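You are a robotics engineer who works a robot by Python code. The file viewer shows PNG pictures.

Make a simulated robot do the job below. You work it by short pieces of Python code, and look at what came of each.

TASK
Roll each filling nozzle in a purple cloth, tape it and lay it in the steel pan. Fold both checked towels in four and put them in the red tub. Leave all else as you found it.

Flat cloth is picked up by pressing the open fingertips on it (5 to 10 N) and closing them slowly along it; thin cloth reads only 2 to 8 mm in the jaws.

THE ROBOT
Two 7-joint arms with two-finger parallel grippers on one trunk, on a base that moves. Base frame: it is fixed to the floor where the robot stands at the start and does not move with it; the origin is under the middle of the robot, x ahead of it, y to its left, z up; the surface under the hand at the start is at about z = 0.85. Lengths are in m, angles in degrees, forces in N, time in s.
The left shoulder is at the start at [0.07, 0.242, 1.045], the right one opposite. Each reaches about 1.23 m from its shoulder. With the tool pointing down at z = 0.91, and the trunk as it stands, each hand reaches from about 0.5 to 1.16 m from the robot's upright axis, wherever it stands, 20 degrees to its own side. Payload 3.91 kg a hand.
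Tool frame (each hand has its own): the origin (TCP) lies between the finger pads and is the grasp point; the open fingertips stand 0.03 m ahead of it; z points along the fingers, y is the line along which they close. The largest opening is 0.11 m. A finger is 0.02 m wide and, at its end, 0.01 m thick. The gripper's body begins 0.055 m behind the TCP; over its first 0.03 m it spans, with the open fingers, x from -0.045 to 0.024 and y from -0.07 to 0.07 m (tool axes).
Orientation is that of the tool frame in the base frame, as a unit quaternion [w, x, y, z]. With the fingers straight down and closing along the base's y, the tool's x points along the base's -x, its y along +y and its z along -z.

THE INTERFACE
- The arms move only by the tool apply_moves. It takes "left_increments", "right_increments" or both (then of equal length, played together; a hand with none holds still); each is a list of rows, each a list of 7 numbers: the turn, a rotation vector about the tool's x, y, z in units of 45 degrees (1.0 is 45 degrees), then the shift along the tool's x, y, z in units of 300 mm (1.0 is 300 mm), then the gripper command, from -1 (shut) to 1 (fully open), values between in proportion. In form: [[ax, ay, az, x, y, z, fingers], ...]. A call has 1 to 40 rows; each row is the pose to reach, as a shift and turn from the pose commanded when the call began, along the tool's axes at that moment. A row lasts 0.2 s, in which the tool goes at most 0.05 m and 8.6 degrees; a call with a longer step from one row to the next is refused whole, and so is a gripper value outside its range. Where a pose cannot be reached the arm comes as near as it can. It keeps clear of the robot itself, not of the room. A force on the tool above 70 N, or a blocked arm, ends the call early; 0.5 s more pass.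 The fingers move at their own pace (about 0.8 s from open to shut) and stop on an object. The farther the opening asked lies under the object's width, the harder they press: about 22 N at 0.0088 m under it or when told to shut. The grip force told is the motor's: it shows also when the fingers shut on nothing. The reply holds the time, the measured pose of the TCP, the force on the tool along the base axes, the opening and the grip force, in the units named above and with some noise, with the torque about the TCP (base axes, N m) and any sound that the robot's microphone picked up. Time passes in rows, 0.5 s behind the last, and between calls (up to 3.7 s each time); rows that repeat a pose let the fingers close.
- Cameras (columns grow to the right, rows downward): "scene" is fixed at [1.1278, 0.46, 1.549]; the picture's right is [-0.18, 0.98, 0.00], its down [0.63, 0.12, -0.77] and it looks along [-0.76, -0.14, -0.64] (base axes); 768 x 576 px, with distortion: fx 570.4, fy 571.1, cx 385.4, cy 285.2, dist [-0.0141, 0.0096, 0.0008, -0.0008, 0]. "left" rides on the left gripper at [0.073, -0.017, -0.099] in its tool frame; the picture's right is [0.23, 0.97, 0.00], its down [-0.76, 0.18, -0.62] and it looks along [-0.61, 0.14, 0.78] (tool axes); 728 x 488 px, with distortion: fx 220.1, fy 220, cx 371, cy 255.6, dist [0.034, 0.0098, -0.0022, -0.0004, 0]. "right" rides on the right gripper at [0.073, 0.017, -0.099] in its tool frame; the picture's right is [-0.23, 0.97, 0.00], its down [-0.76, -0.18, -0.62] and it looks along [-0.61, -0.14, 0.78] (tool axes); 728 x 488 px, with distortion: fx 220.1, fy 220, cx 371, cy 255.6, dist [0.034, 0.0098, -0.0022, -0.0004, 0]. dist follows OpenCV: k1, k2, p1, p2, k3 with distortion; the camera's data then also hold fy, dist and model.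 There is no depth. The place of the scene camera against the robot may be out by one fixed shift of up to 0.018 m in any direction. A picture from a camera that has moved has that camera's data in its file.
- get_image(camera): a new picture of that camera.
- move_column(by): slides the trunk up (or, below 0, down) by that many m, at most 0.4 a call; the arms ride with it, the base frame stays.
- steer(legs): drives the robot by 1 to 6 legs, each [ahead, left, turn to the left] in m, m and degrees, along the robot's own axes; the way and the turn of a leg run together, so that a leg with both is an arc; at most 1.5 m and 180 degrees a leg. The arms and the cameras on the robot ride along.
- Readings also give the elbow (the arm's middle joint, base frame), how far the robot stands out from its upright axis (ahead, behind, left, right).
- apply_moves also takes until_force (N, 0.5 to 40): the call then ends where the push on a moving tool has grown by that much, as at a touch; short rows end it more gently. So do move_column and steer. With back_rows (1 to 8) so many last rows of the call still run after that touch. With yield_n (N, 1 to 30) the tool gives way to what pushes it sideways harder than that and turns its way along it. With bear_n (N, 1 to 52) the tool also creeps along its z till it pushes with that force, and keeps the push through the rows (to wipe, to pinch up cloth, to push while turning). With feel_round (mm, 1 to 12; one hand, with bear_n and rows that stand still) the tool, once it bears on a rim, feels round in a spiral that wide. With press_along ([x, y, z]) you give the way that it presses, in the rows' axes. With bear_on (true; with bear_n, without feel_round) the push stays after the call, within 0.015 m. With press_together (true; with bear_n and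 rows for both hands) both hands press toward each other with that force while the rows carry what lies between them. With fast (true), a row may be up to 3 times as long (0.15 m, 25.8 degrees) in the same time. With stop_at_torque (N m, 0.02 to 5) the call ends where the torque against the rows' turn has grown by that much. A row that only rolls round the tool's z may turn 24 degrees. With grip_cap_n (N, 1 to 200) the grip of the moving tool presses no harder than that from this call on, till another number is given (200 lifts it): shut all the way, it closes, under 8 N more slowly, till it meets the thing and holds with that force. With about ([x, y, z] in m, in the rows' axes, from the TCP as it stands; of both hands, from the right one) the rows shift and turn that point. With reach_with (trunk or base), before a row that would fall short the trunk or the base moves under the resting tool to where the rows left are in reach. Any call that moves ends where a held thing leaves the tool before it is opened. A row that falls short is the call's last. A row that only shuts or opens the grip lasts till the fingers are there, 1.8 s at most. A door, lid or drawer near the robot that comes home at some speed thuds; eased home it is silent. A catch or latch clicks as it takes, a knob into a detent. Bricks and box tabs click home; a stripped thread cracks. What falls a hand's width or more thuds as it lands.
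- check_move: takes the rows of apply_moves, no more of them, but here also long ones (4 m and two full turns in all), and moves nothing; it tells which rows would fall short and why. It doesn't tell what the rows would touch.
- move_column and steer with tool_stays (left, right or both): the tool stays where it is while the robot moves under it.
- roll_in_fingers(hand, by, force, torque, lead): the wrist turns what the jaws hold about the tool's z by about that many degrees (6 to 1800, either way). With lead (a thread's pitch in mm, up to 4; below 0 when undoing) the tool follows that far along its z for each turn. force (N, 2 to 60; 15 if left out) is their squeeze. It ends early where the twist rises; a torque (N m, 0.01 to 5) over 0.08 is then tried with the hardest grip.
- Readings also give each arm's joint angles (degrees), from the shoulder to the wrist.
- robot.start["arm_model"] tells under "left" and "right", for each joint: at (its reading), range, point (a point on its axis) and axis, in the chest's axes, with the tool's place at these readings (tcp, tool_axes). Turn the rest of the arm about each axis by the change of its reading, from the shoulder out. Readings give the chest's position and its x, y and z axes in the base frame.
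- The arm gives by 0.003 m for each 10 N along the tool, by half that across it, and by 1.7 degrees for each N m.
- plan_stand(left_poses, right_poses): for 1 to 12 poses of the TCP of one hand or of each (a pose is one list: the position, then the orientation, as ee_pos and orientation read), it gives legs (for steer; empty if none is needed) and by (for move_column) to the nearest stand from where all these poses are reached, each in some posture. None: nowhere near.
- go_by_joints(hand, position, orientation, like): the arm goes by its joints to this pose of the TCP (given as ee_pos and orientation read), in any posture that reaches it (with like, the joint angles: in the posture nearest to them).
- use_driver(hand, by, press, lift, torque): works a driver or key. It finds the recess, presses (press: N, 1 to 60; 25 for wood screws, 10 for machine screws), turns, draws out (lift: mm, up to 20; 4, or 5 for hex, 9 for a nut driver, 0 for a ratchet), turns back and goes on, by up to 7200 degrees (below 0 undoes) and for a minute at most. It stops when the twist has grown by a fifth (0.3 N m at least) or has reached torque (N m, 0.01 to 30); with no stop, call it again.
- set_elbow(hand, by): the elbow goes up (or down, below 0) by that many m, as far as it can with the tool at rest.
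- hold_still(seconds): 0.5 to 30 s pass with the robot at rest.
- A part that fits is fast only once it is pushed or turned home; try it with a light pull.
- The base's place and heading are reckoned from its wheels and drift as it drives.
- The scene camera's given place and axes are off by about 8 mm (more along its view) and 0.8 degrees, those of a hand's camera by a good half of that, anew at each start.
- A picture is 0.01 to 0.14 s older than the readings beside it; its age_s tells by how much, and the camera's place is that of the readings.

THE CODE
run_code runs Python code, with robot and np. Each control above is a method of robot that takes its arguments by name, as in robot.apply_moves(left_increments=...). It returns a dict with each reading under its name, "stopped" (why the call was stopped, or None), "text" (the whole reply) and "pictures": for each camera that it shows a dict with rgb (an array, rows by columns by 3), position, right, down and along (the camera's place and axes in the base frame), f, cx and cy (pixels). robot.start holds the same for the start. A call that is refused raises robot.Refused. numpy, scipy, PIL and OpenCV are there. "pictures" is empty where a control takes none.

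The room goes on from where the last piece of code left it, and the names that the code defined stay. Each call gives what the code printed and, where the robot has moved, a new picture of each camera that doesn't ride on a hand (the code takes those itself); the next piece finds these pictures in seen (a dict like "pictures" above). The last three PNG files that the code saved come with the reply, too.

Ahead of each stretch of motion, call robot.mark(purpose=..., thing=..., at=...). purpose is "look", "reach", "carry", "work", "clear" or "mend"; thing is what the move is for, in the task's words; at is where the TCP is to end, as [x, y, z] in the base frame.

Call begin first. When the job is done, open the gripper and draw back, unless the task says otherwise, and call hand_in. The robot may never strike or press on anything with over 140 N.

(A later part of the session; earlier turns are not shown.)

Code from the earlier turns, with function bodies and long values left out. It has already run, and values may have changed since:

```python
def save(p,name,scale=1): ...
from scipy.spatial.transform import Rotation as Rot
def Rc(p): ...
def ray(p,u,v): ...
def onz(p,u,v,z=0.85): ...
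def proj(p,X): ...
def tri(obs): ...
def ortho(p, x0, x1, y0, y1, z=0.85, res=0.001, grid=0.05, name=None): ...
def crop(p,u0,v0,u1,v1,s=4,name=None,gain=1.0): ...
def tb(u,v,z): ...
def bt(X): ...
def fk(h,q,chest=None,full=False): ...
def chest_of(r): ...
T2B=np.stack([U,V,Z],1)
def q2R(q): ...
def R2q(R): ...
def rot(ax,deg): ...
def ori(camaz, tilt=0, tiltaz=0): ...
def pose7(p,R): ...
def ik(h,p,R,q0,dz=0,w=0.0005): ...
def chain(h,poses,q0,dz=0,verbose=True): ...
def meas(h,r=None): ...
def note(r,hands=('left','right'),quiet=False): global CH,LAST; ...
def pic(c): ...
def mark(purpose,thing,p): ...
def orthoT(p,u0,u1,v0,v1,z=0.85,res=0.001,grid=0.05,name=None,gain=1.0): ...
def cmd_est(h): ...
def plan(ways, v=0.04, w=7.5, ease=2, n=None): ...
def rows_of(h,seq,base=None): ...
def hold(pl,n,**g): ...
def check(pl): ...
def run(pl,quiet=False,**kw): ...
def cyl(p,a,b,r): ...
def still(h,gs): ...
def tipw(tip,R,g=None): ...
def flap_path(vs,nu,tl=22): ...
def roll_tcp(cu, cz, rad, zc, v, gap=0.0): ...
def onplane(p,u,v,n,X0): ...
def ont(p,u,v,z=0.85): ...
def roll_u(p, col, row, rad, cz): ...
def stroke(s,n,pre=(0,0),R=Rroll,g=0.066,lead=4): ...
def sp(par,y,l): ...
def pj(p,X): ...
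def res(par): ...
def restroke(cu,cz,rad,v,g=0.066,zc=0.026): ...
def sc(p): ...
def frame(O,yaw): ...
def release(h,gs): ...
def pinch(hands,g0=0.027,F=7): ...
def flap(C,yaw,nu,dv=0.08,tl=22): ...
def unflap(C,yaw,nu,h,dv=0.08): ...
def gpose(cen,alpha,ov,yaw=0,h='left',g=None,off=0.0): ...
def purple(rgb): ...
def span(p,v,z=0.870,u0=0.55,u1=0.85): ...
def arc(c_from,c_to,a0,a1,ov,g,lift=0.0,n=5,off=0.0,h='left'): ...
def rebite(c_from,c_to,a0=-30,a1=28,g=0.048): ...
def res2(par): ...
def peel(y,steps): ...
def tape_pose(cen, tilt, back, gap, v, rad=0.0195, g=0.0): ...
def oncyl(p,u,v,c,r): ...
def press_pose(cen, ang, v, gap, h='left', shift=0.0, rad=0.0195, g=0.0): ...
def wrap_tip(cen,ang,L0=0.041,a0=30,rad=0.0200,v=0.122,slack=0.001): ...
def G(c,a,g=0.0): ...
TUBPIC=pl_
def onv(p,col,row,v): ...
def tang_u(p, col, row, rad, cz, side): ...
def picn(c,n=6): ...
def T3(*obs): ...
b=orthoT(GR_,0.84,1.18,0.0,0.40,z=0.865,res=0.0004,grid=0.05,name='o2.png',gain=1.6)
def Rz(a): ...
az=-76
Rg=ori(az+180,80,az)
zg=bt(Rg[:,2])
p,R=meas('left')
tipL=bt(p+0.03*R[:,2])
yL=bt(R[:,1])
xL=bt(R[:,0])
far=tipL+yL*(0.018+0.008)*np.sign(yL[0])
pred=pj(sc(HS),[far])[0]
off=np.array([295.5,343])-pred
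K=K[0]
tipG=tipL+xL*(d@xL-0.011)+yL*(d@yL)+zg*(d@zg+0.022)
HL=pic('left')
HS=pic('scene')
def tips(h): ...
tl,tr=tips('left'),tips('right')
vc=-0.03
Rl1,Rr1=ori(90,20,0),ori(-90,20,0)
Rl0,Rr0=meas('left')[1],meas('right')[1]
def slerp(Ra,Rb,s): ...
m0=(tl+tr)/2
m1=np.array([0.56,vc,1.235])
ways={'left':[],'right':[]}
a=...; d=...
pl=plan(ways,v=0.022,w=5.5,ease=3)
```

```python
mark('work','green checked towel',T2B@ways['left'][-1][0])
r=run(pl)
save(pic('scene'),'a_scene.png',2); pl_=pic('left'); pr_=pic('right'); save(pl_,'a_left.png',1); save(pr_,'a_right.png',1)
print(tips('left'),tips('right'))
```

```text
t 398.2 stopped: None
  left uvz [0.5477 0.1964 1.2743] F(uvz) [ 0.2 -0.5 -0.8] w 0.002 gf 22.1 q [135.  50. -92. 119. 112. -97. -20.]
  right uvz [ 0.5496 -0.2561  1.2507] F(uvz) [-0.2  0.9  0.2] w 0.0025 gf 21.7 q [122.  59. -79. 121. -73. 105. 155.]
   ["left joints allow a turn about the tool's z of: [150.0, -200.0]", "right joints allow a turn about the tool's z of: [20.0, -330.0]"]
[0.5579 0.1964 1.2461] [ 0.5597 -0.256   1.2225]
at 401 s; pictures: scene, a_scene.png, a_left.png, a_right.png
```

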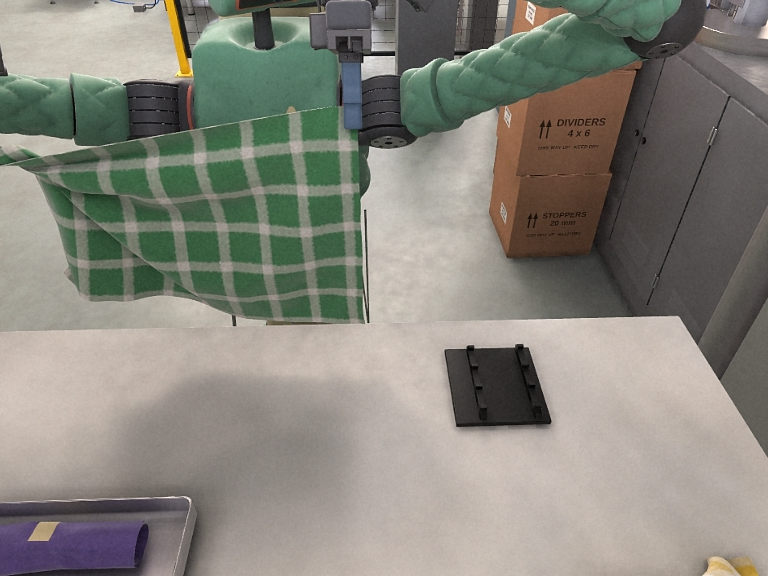

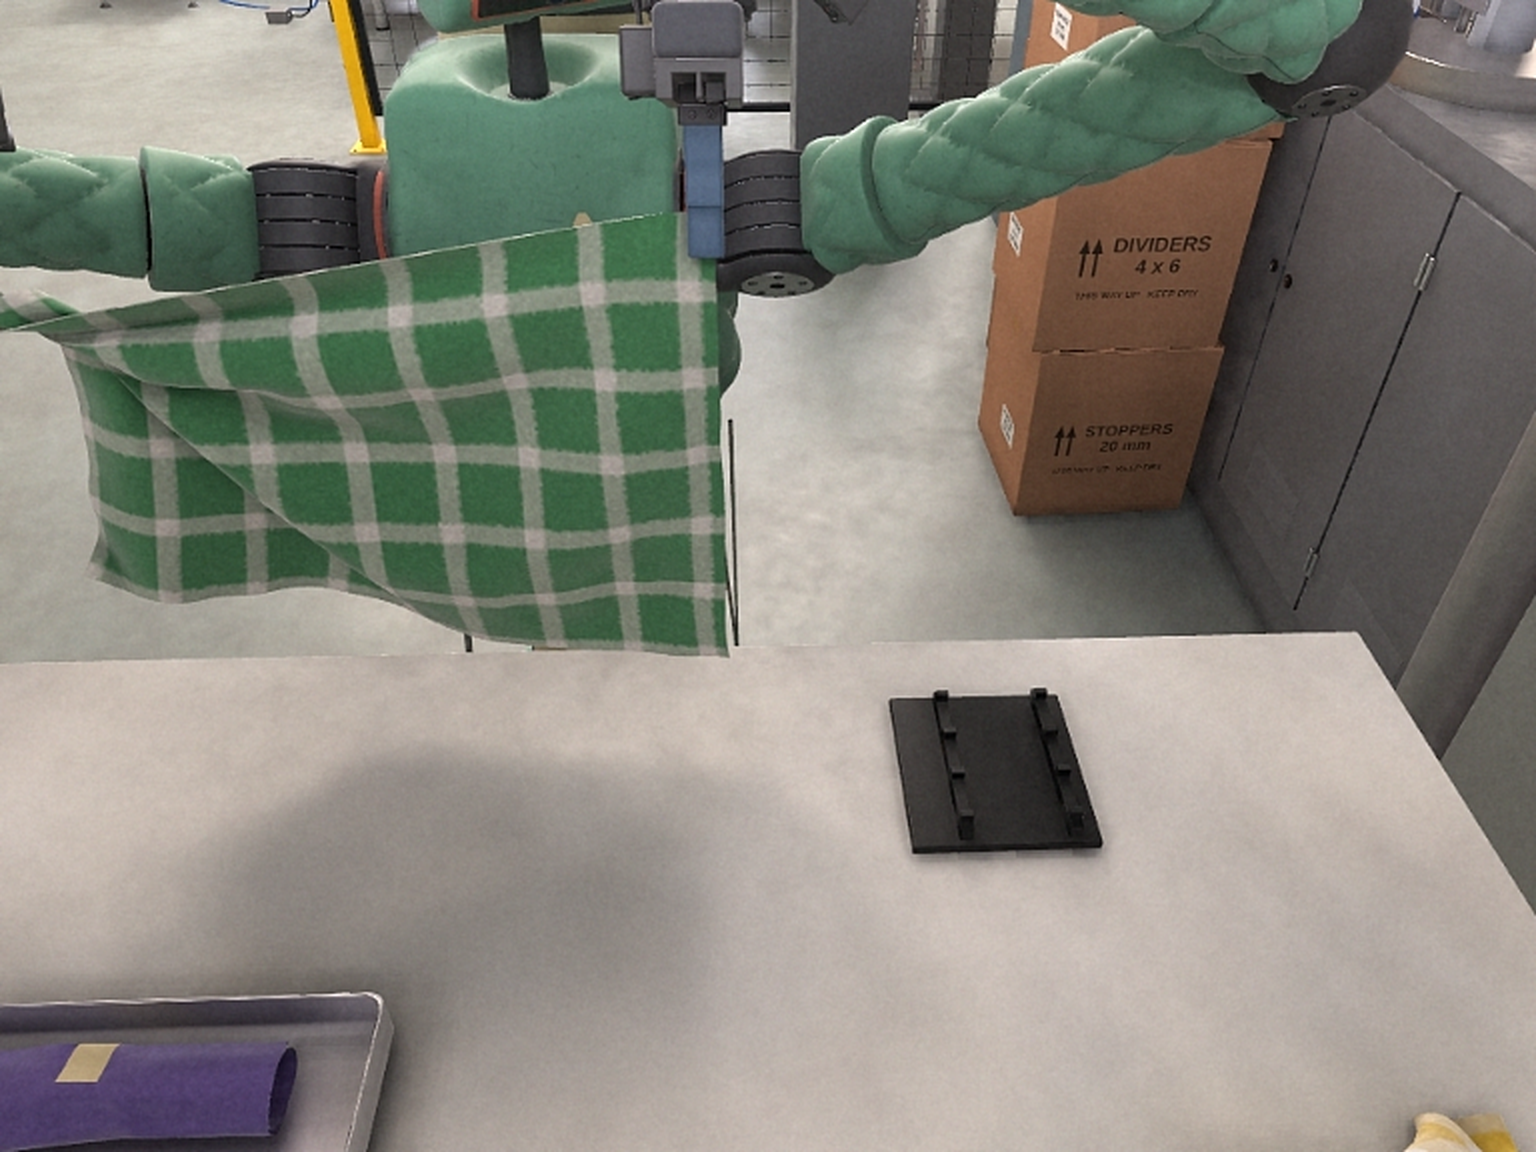

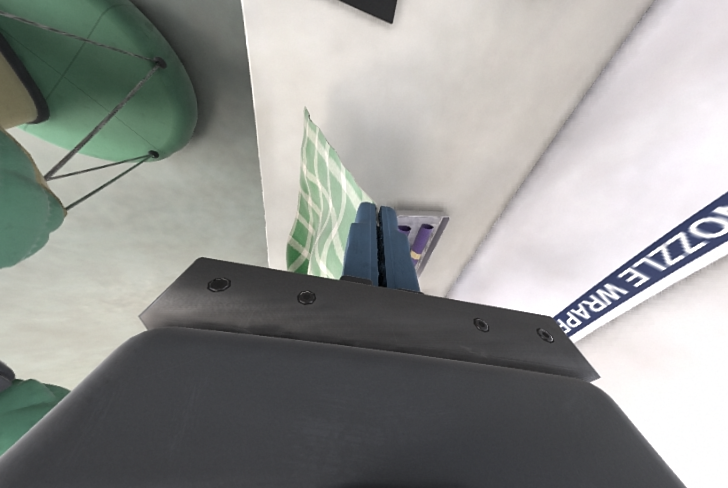

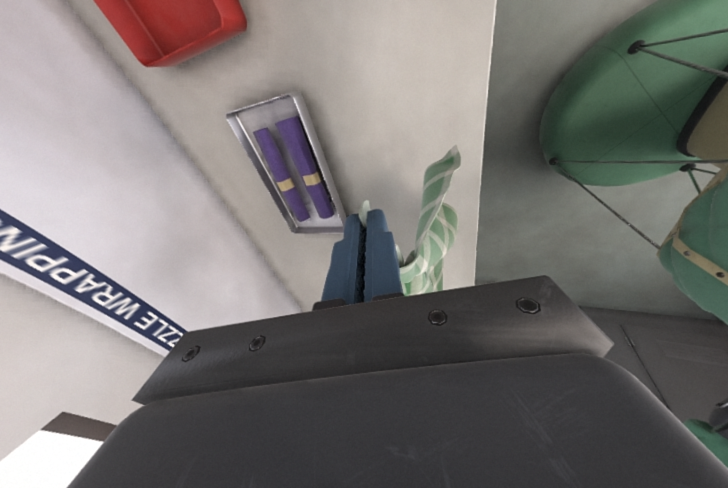

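```python
TR2=picn('right',4)
crop(TR2,70,0,270,90,6,'b_right.png',1.5); crop(TUBPIC,490,25,728,200,5,'b_left.png',1.1)
crop(TR2,340,130,480,310,6,'a_right.png',1.5)
```

```text
at 402 s; pictures: b_right.png, b_left.png, a_right.png
```

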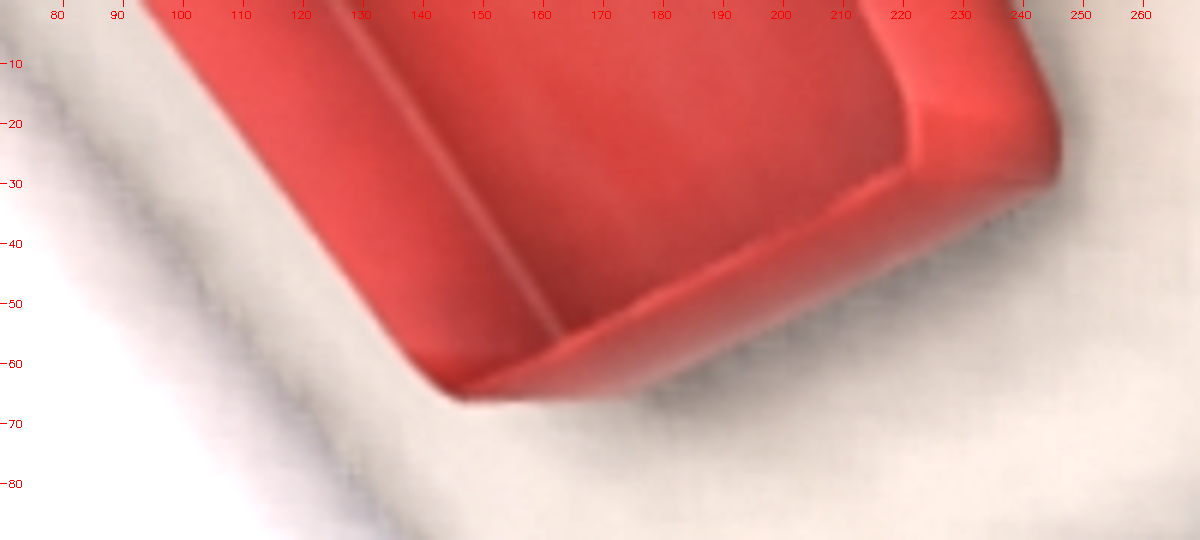

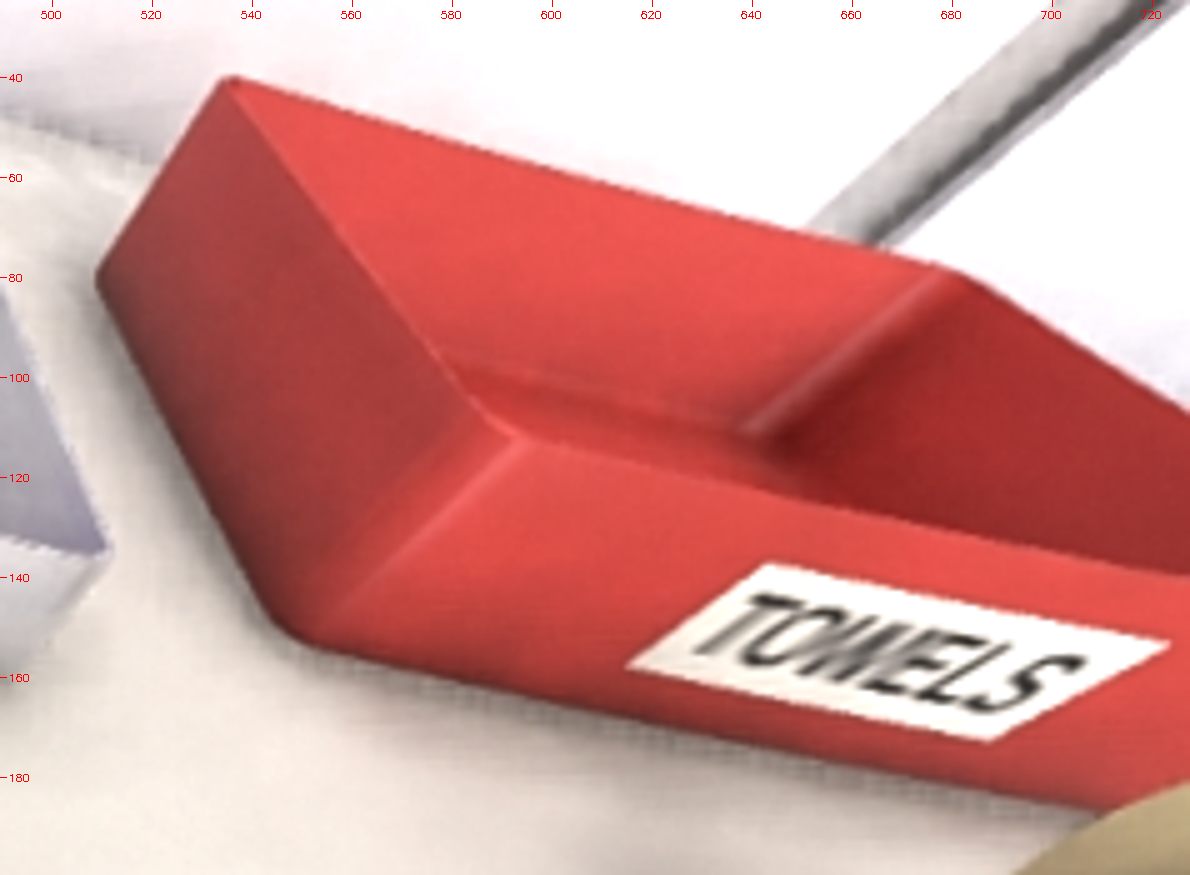

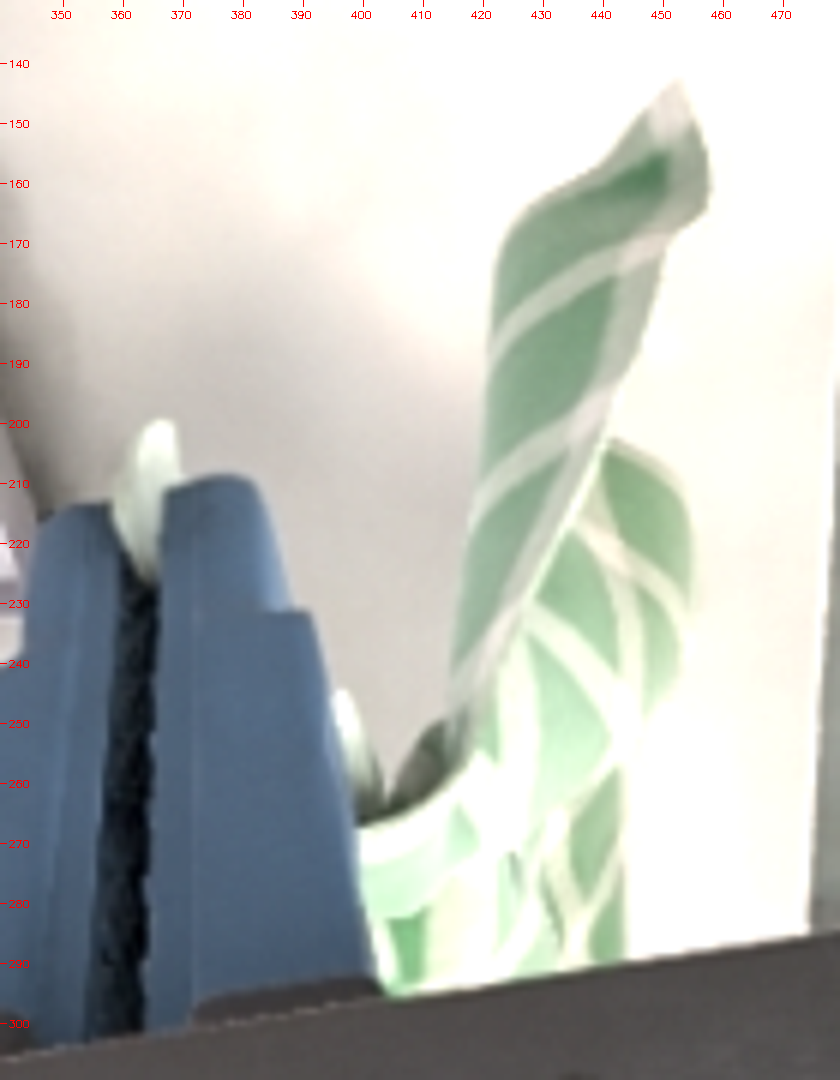

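```python
a=T3((TR2,144,65),(TUBPIC,535.5,40)); b=T3((TR2,221.5,25),(TUBPIC,592,111.5)); print(a,b)
zr_=(a[0][2]+b[0][2])/2
print('far right rim',ont(TUBPIC,680,78.5,zr_),'far right floor',ont(TUBPIC,639,111,0.855))
print('label',[np.round(ont(TUBPIC,c_,r_,0.85),3) for c_,r_ in [(550,153),(650,172),(710,187)]])
print('far floor line',ont(TR2,163,55,0.855),ont(TR2,128,3,0.855),'far rim',ont(TR2,95,2,zr_),'near rim',ont(TR2,213.5,2,zr_),'near foot',ont(TR2,246,22,0.852),ont(TR2,238,3,0.852),'left foot',ont(TR2,175,64,0.852),ont(TR2,243,30,0.852))
print('wall',ont(TR2,72,20,0.85),ont(TR2,130,80,0.85))
```

```text
Traceback (most recent call last):
  File "code124", line 1, in <module>
    a=T3((TR2,144,65),(TUBPIC,535.5,40)); b=T3((TR2,221.5,25),(TUBPIC,592,111.5)); print(a,b)
  File "code104", line 3, in T3
    r=tri(list(obs));
  File "code2", line 21, in tri
    d=ray(p,u,v);M=np.eye(3)-np.outer(d,d);A+=M;b+=M@np.array(p['position']);L.append((M,np.array(p['position'])))
  File "code2", line 6, in ray
    n=cv2.undistortPoints(np.array([[[u,v]]],float),K(p),np.array(p['dist'],float))[0,0]
                                                    ~^^^
TypeError: 'numpy.ndarray' object is not callable
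at 402 s; pictures: none, as the robot has not moved
```

```python
print([k for k in TR2 if k!='rgb'])
def K(p): return np.array([[p['f'],0,p['cx']],[0,p.get('fy',p['f']),p['cy']],[0,0,1.]])
a=T3((TR2,144,65),(TUBPIC,535.5,40)); b=T3((TR2,221.5,25),(TUBPIC,592,111.5)); print(a,b)
zr_=(a[0][2]+b[0][2])/2
print('far right rim',ont(TUBPIC,680,78.5,zr_),'far right floor',ont(TUBPIC,639,111,0.855))
print('label',[np.round(ont(TUBPIC,c_,r_,0.85),3) for c_,r_ in [(550,153),(650,172),(710,187)]])
print('far floor line',ont(TR2,163,55,0.855),ont(TR2,128,3,0.855),'far rim',ont(TR2,95,2,zr_),'near rim',ont(TR2,213.5,2,zr_),'near foot',ont(TR2,246,22,0.852),ont(TR2,238,3,0.852),'left foot',ont(TR2,175,64,0.852),ont(TR2,243,30,0.852))
print('wall',ont(TR2,72,20,0.85),ont(TR2,130,80,0.85))
```

```text
['position', 'right', 'down', 'along', 'f', 'cx', 'cy', 'fy', 'dist', 'model', 'age_s', 't', 'cam']
(array([ 1.1162, -0.4332,  0.9137]), [0.003, 0.003]) (array([ 0.884 , -0.438 ,  0.9125]), [0.0053, 0.0053])
far right rim [ 1.1001 -0.7174  0.9131] far right floor [ 1.1268 -0.7432  0.855 ]
label [array([ 0.889, -0.449,  0.85 ]), array([ 0.897, -0.629,  0.85 ]), array([ 0.885, -0.724,  0.85 ])]
far floor line [ 1.1303 -0.4473  0.855 ] [ 1.1322 -0.5145  0.855 ] far rim [ 1.1282 -0.5075  0.9131] near rim [ 0.8836 -0.4564  0.9131] near foot [ 0.8894 -0.4416  0.852 ] [ 0.8894 -0.4623  0.852 ] left foot [ 1.1167 -0.4312  0.852 ] [ 0.9031 -0.4352  0.852 ]
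wall [ 1.3258 -0.5314  0.85  ] [ 1.2944 -0.4345  0.85  ]
at 402 s; pictures: none, as the robot has not moved
```

```python
mark('mend','green checked towel',tb(0.64,0.10,1.47))
Rl0,Rr0=meas('left')[1],meas('right')[1]
pl=plan({'left':[tipw((0.60,0.17,1.36),ori(92,34,0),0),tipw((0.66,0.10,1.45),ori(100,45,0),0)],
         'right':[tipw((0.59,-0.18,1.16),ori(-90,30,50),0),tipw((0.63,-0.03,1.07),ori(-90,55,80),0)]},v=0.025,w=6,ease=2)
print(max(np.linalg.norm((a_[0]+0.03*bt(a_[1][:,2]))-(b_[0]+0.03*bt(b_[1][:,2]))) for a_,b_ in zip(pl['left'],pl['right'])))
check(pl)
pl2={'left':[tipw((0.66,0.10,1.45),ori(c_,45,0),0) for c_ in (100,140,180,220,265)]}
print(robot.check_move(left_increments=rows_of('left',pl2['left']))['text'])
```

```text
0.448714618311384
14 rows; every row is in reach
every row is in reach
at 402 s; pictures: scene
```

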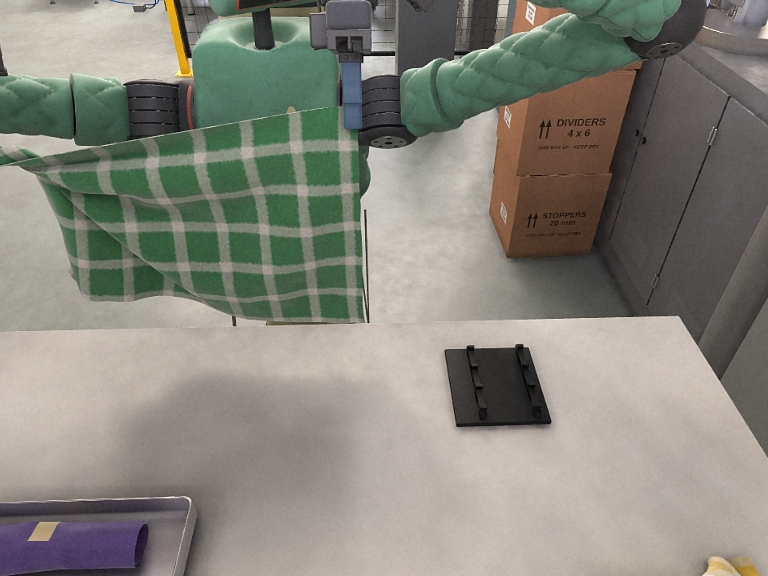

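```python
r=run(pl,quiet=True)
p,R=meas('right'); p=bt(p); zR=bt(R[:,2])
release('right',[0.015,0.032])
r=run(plan({'right':[(p-zR*0.04+[0,0,0.005],R,0.036),tipw((0.64,-0.14,1.11),ori(-90,72,88),0.036)]},v=0.025,ease=1))
save(pic('scene'),'a_scene.png',2); pr_=pic('right'); save(pr_,'a_right.png',2); pl_=pic('left'); save(pl_,'a_left.png',1)
```

```text
["left joints allow a turn about the tool's z of: [150.0, -190.0]", "right joints allow a turn about the tool's z of: [20.0, -330.0]"]
   ["right joints allow a turn about the tool's z of: [20.0, -330.0]"]
t 408.9 stopped: None
  right uvz [ 0.6385 -0.1676  1.1201] F(uvz) [ 0.1 -0.3 -0.6] w 0.0356 gf 0.0 q [ 82.  64. -64. 118. -40.  49. 132.]
   ["right joints allow a turn about the tool's z of: [90.0, -330.0]"]
at 412 s; pictures: scene, a_scene.png, a_right.png, a_left.png
```

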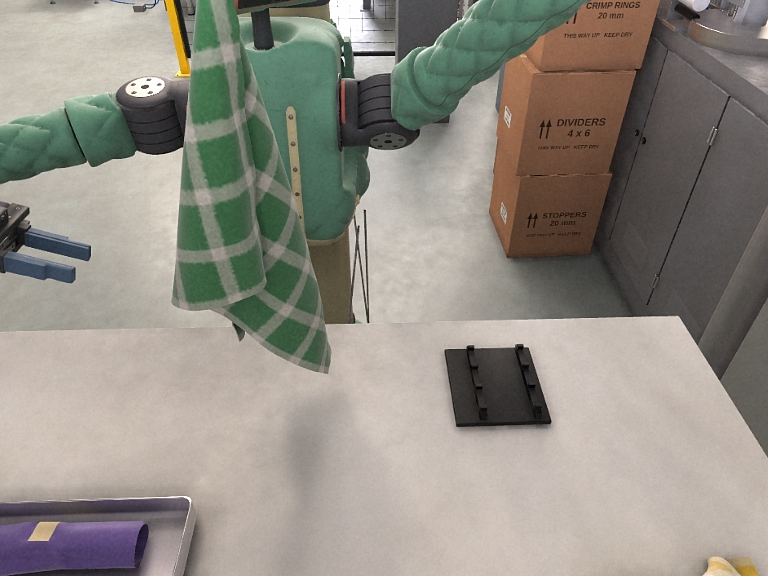

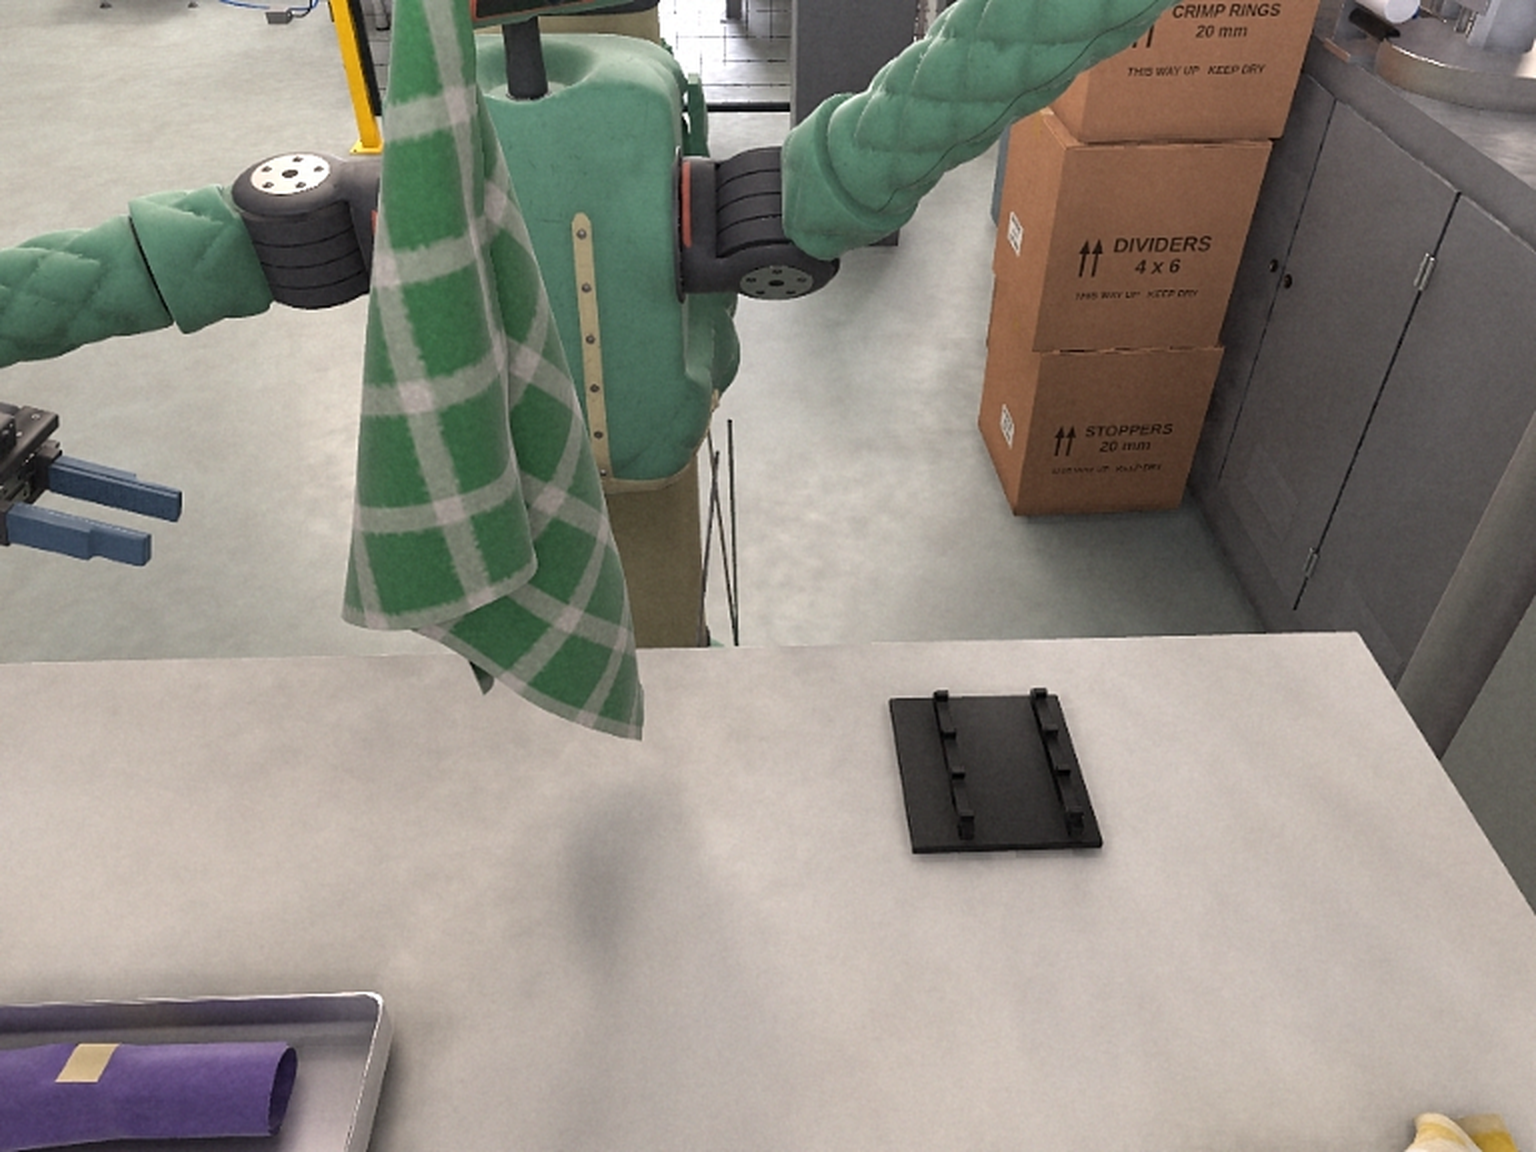

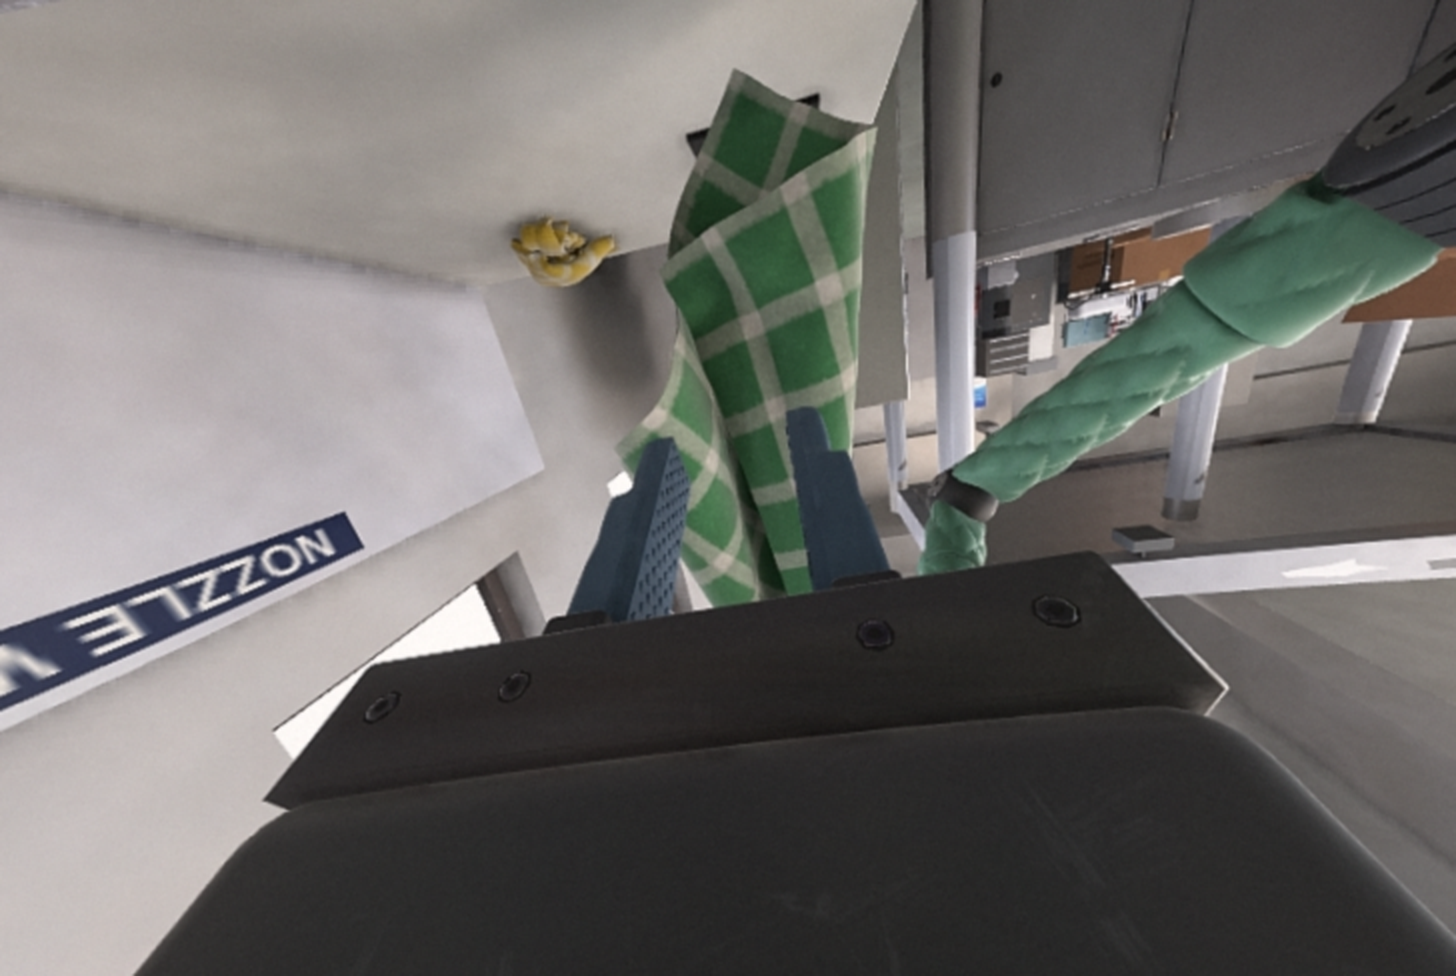

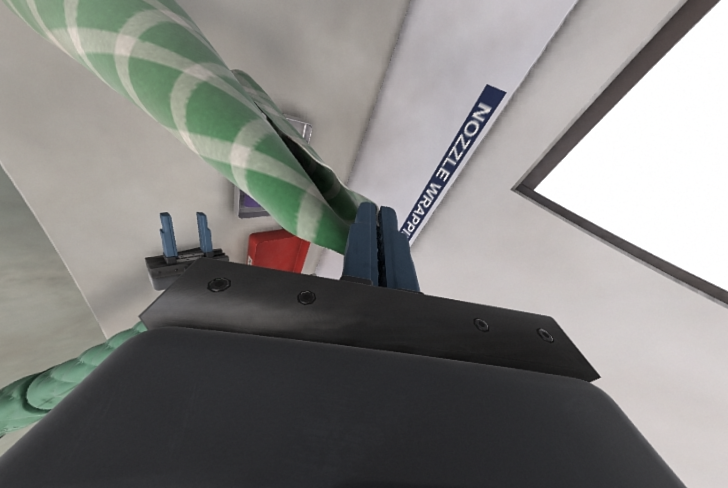

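```python
HL=picn('left',3); HS=picn('scene',3); HR=picn('right',3)
crop(HS,160,150,340,385,5,'b_scene.png',1.3); crop(HL,170,40,390,270,5,'b_left.png',1.3); crop(HR,295,25,450,300,4,'b_right.png',1.5)
print(tips('left'))
```

```text
[0.6602 0.0994 1.4502]
at 414 s; pictures: b_scene.png, b_left.png, b_right.png
```

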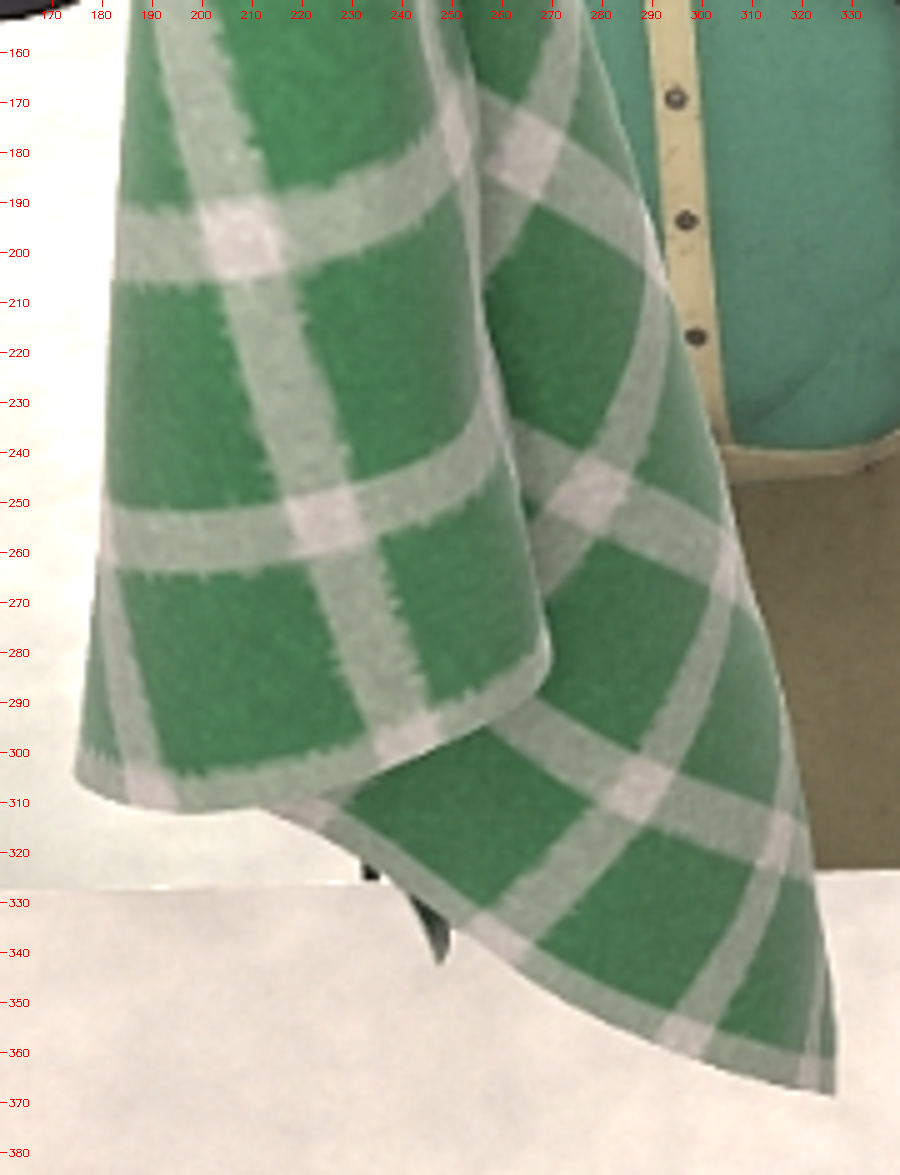

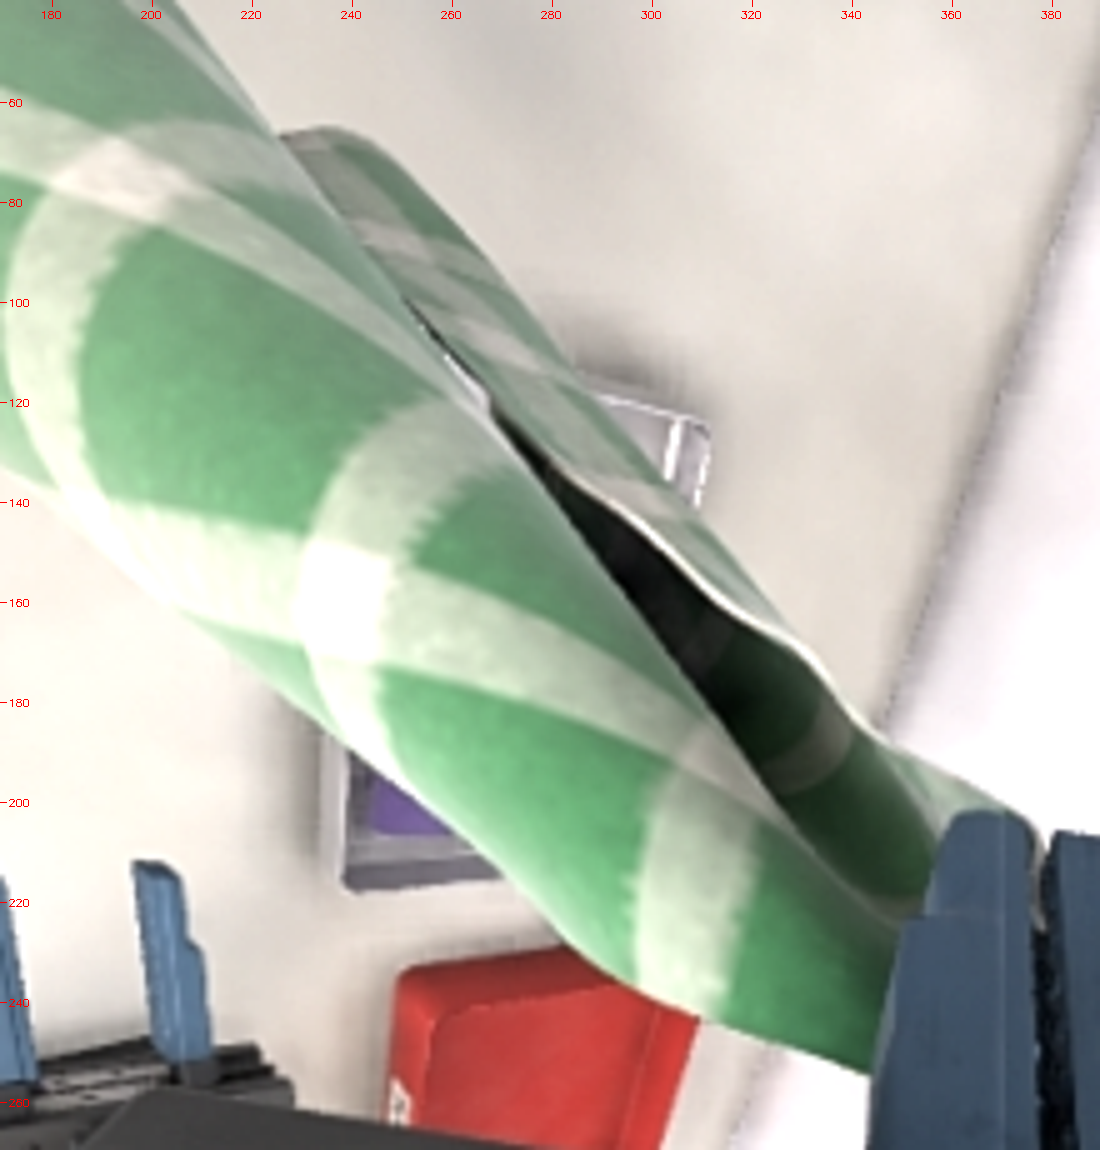

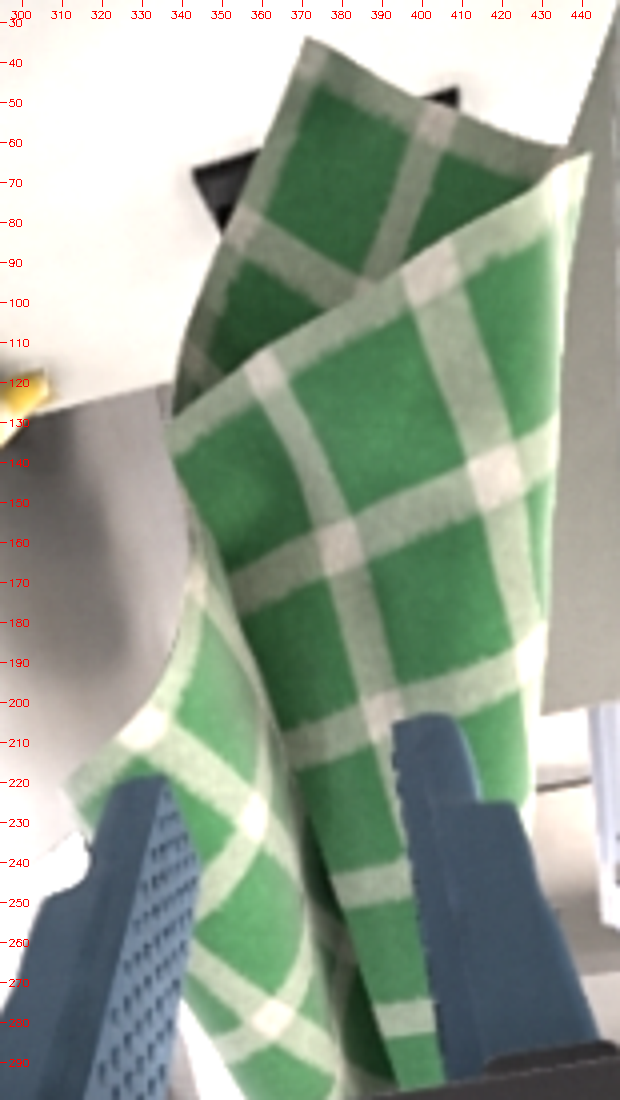

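```python
pl=plan({'left':[tipw((0.66,0.10,1.455),ori(c_,45,0),0) for c_ in (140,180,220,265)]},w=7,ease=3)
r=run(pl)
HL=picn('left',2); HS=picn('scene',2); HR=picn('right',2)
HL=picn('left',2); HS=picn('scene',2); HR=picn('right',2)
crop(HS,140,0,380,400,3,'b_scene.png',1.3); save(HL,'a_left.png',1); crop(HR,270,0,480,300,4,'b_right.png',1.5)
```

```text
t 420.5 stopped: None
  left uvz [0.6391 0.1004 1.476 ] F(uvz) [ 0.6  1.1 -1.1] w 0.002 gf 22.0 q [145.  35. -95.  98.  98. -89. 148.]
   ["left joints allow a turn about the tool's z of: [320.0, -20.0]"]
at 424 s; pictures: scene, b_scene.png, a_left.png, b_right.png
```

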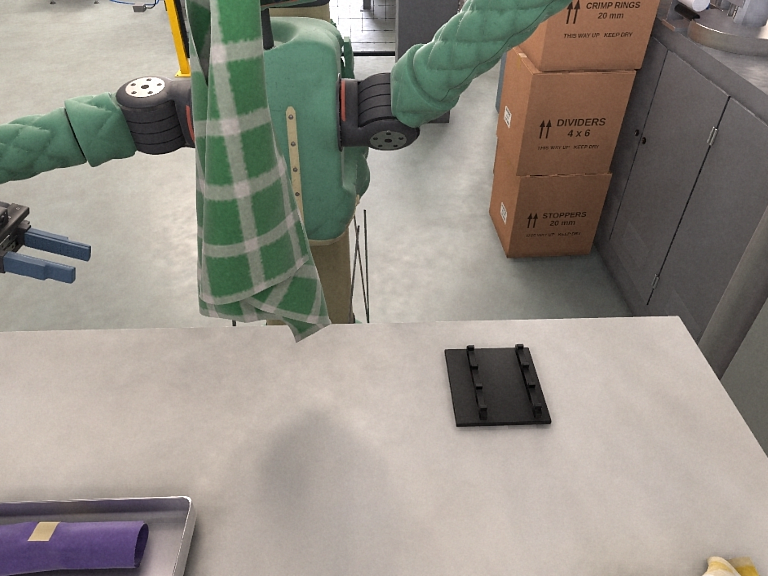

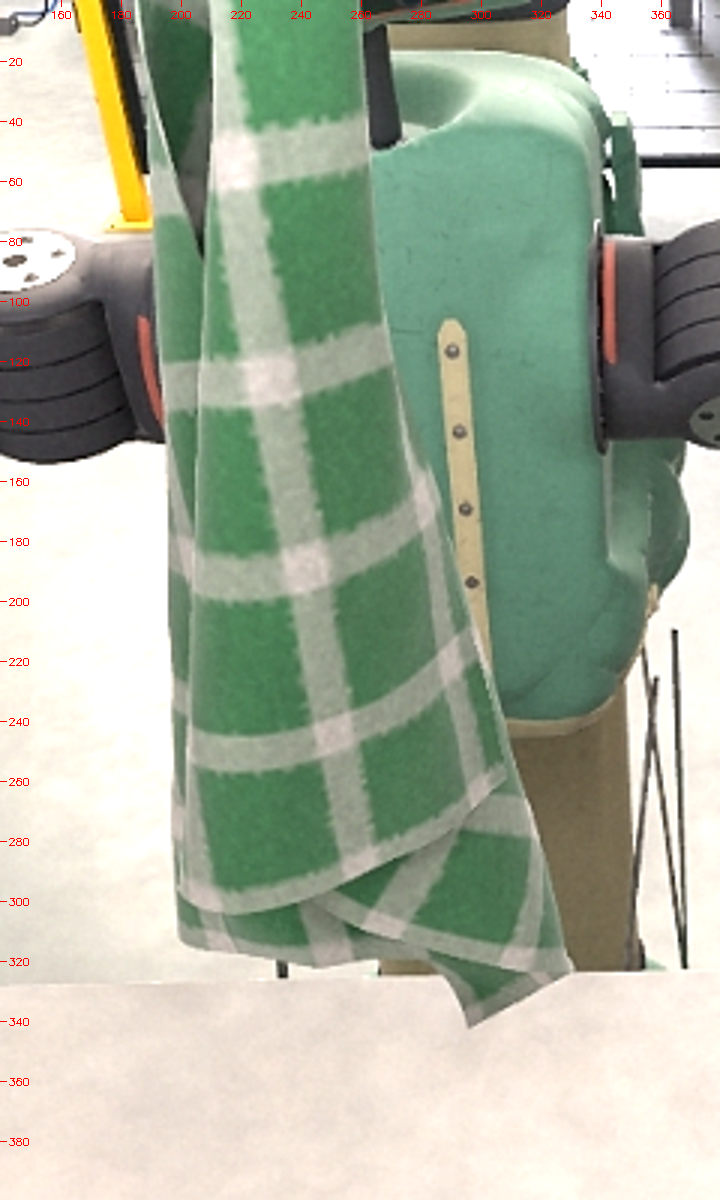

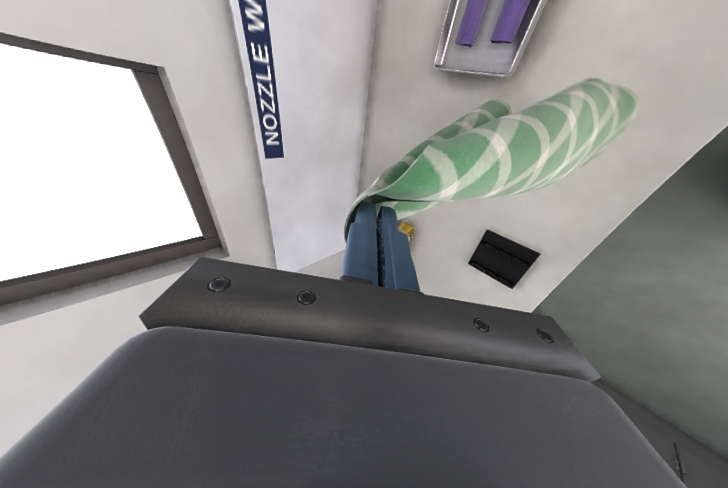

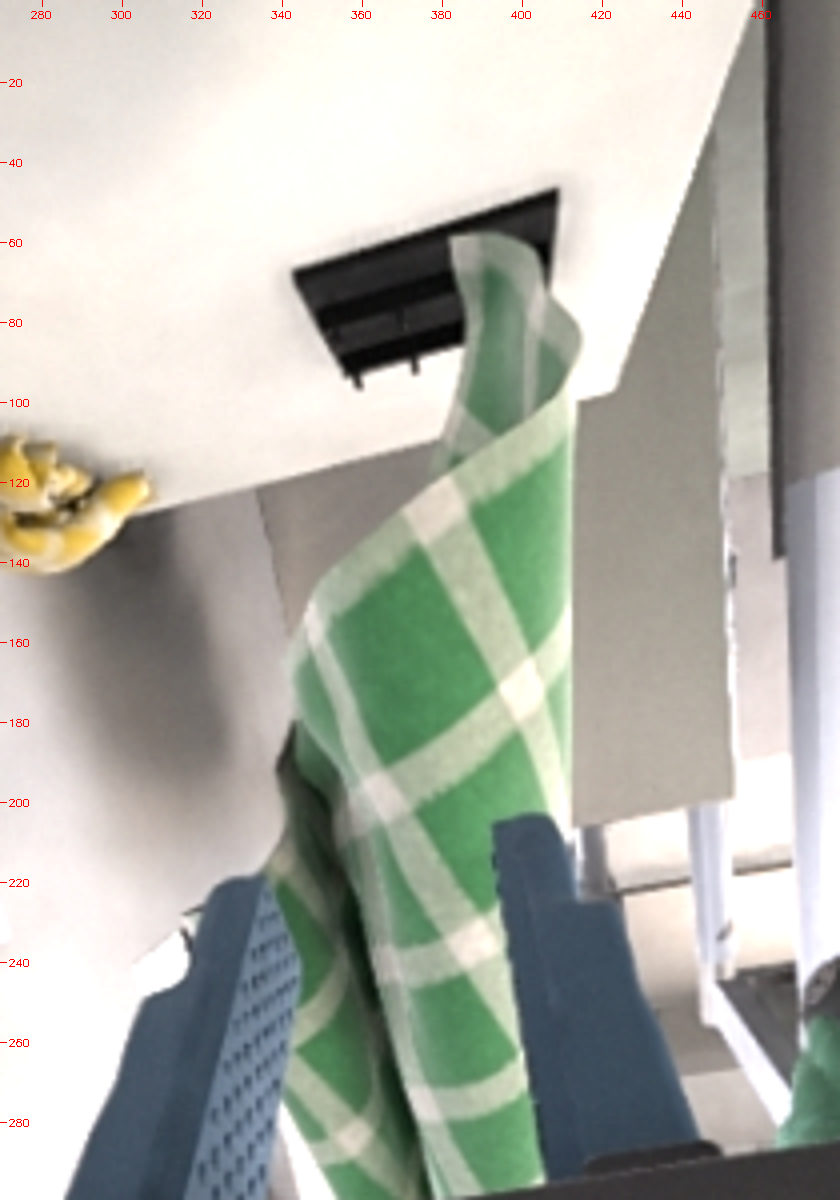

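```python
pl=plan({'left':[tipw((0.65,0.09,1.455),ori(268,36,-45),0),tipw((0.64,0.08,1.455),ori(270,50,-90),0)]},w=6,ease=3)
check(pl); r=run(pl)
HS=picn('scene',2); HR=picn('right',2)
crop(HS,140,0,380,400,3,'b_scene.png',1.3); save(pic('left'),'a_left.png',1); crop(HR,270,0,480,300,4,'b_right.png',1.5)
```

```text
15 rows; every row is in reach
t 427.0 stopped: None
  left uvz [0.6392 0.1033 1.4744] F(uvz) [-0.9 -0.8 -1.4] w 0.002 gf 21.9 q [126.  41. -79.  88. 144. -78. 153.]
   ["left joints allow a turn about the tool's z of: [340.0, -30.0]"]
at 429 s; pictures: scene, b_scene.png, a_left.png, b_right.png
```

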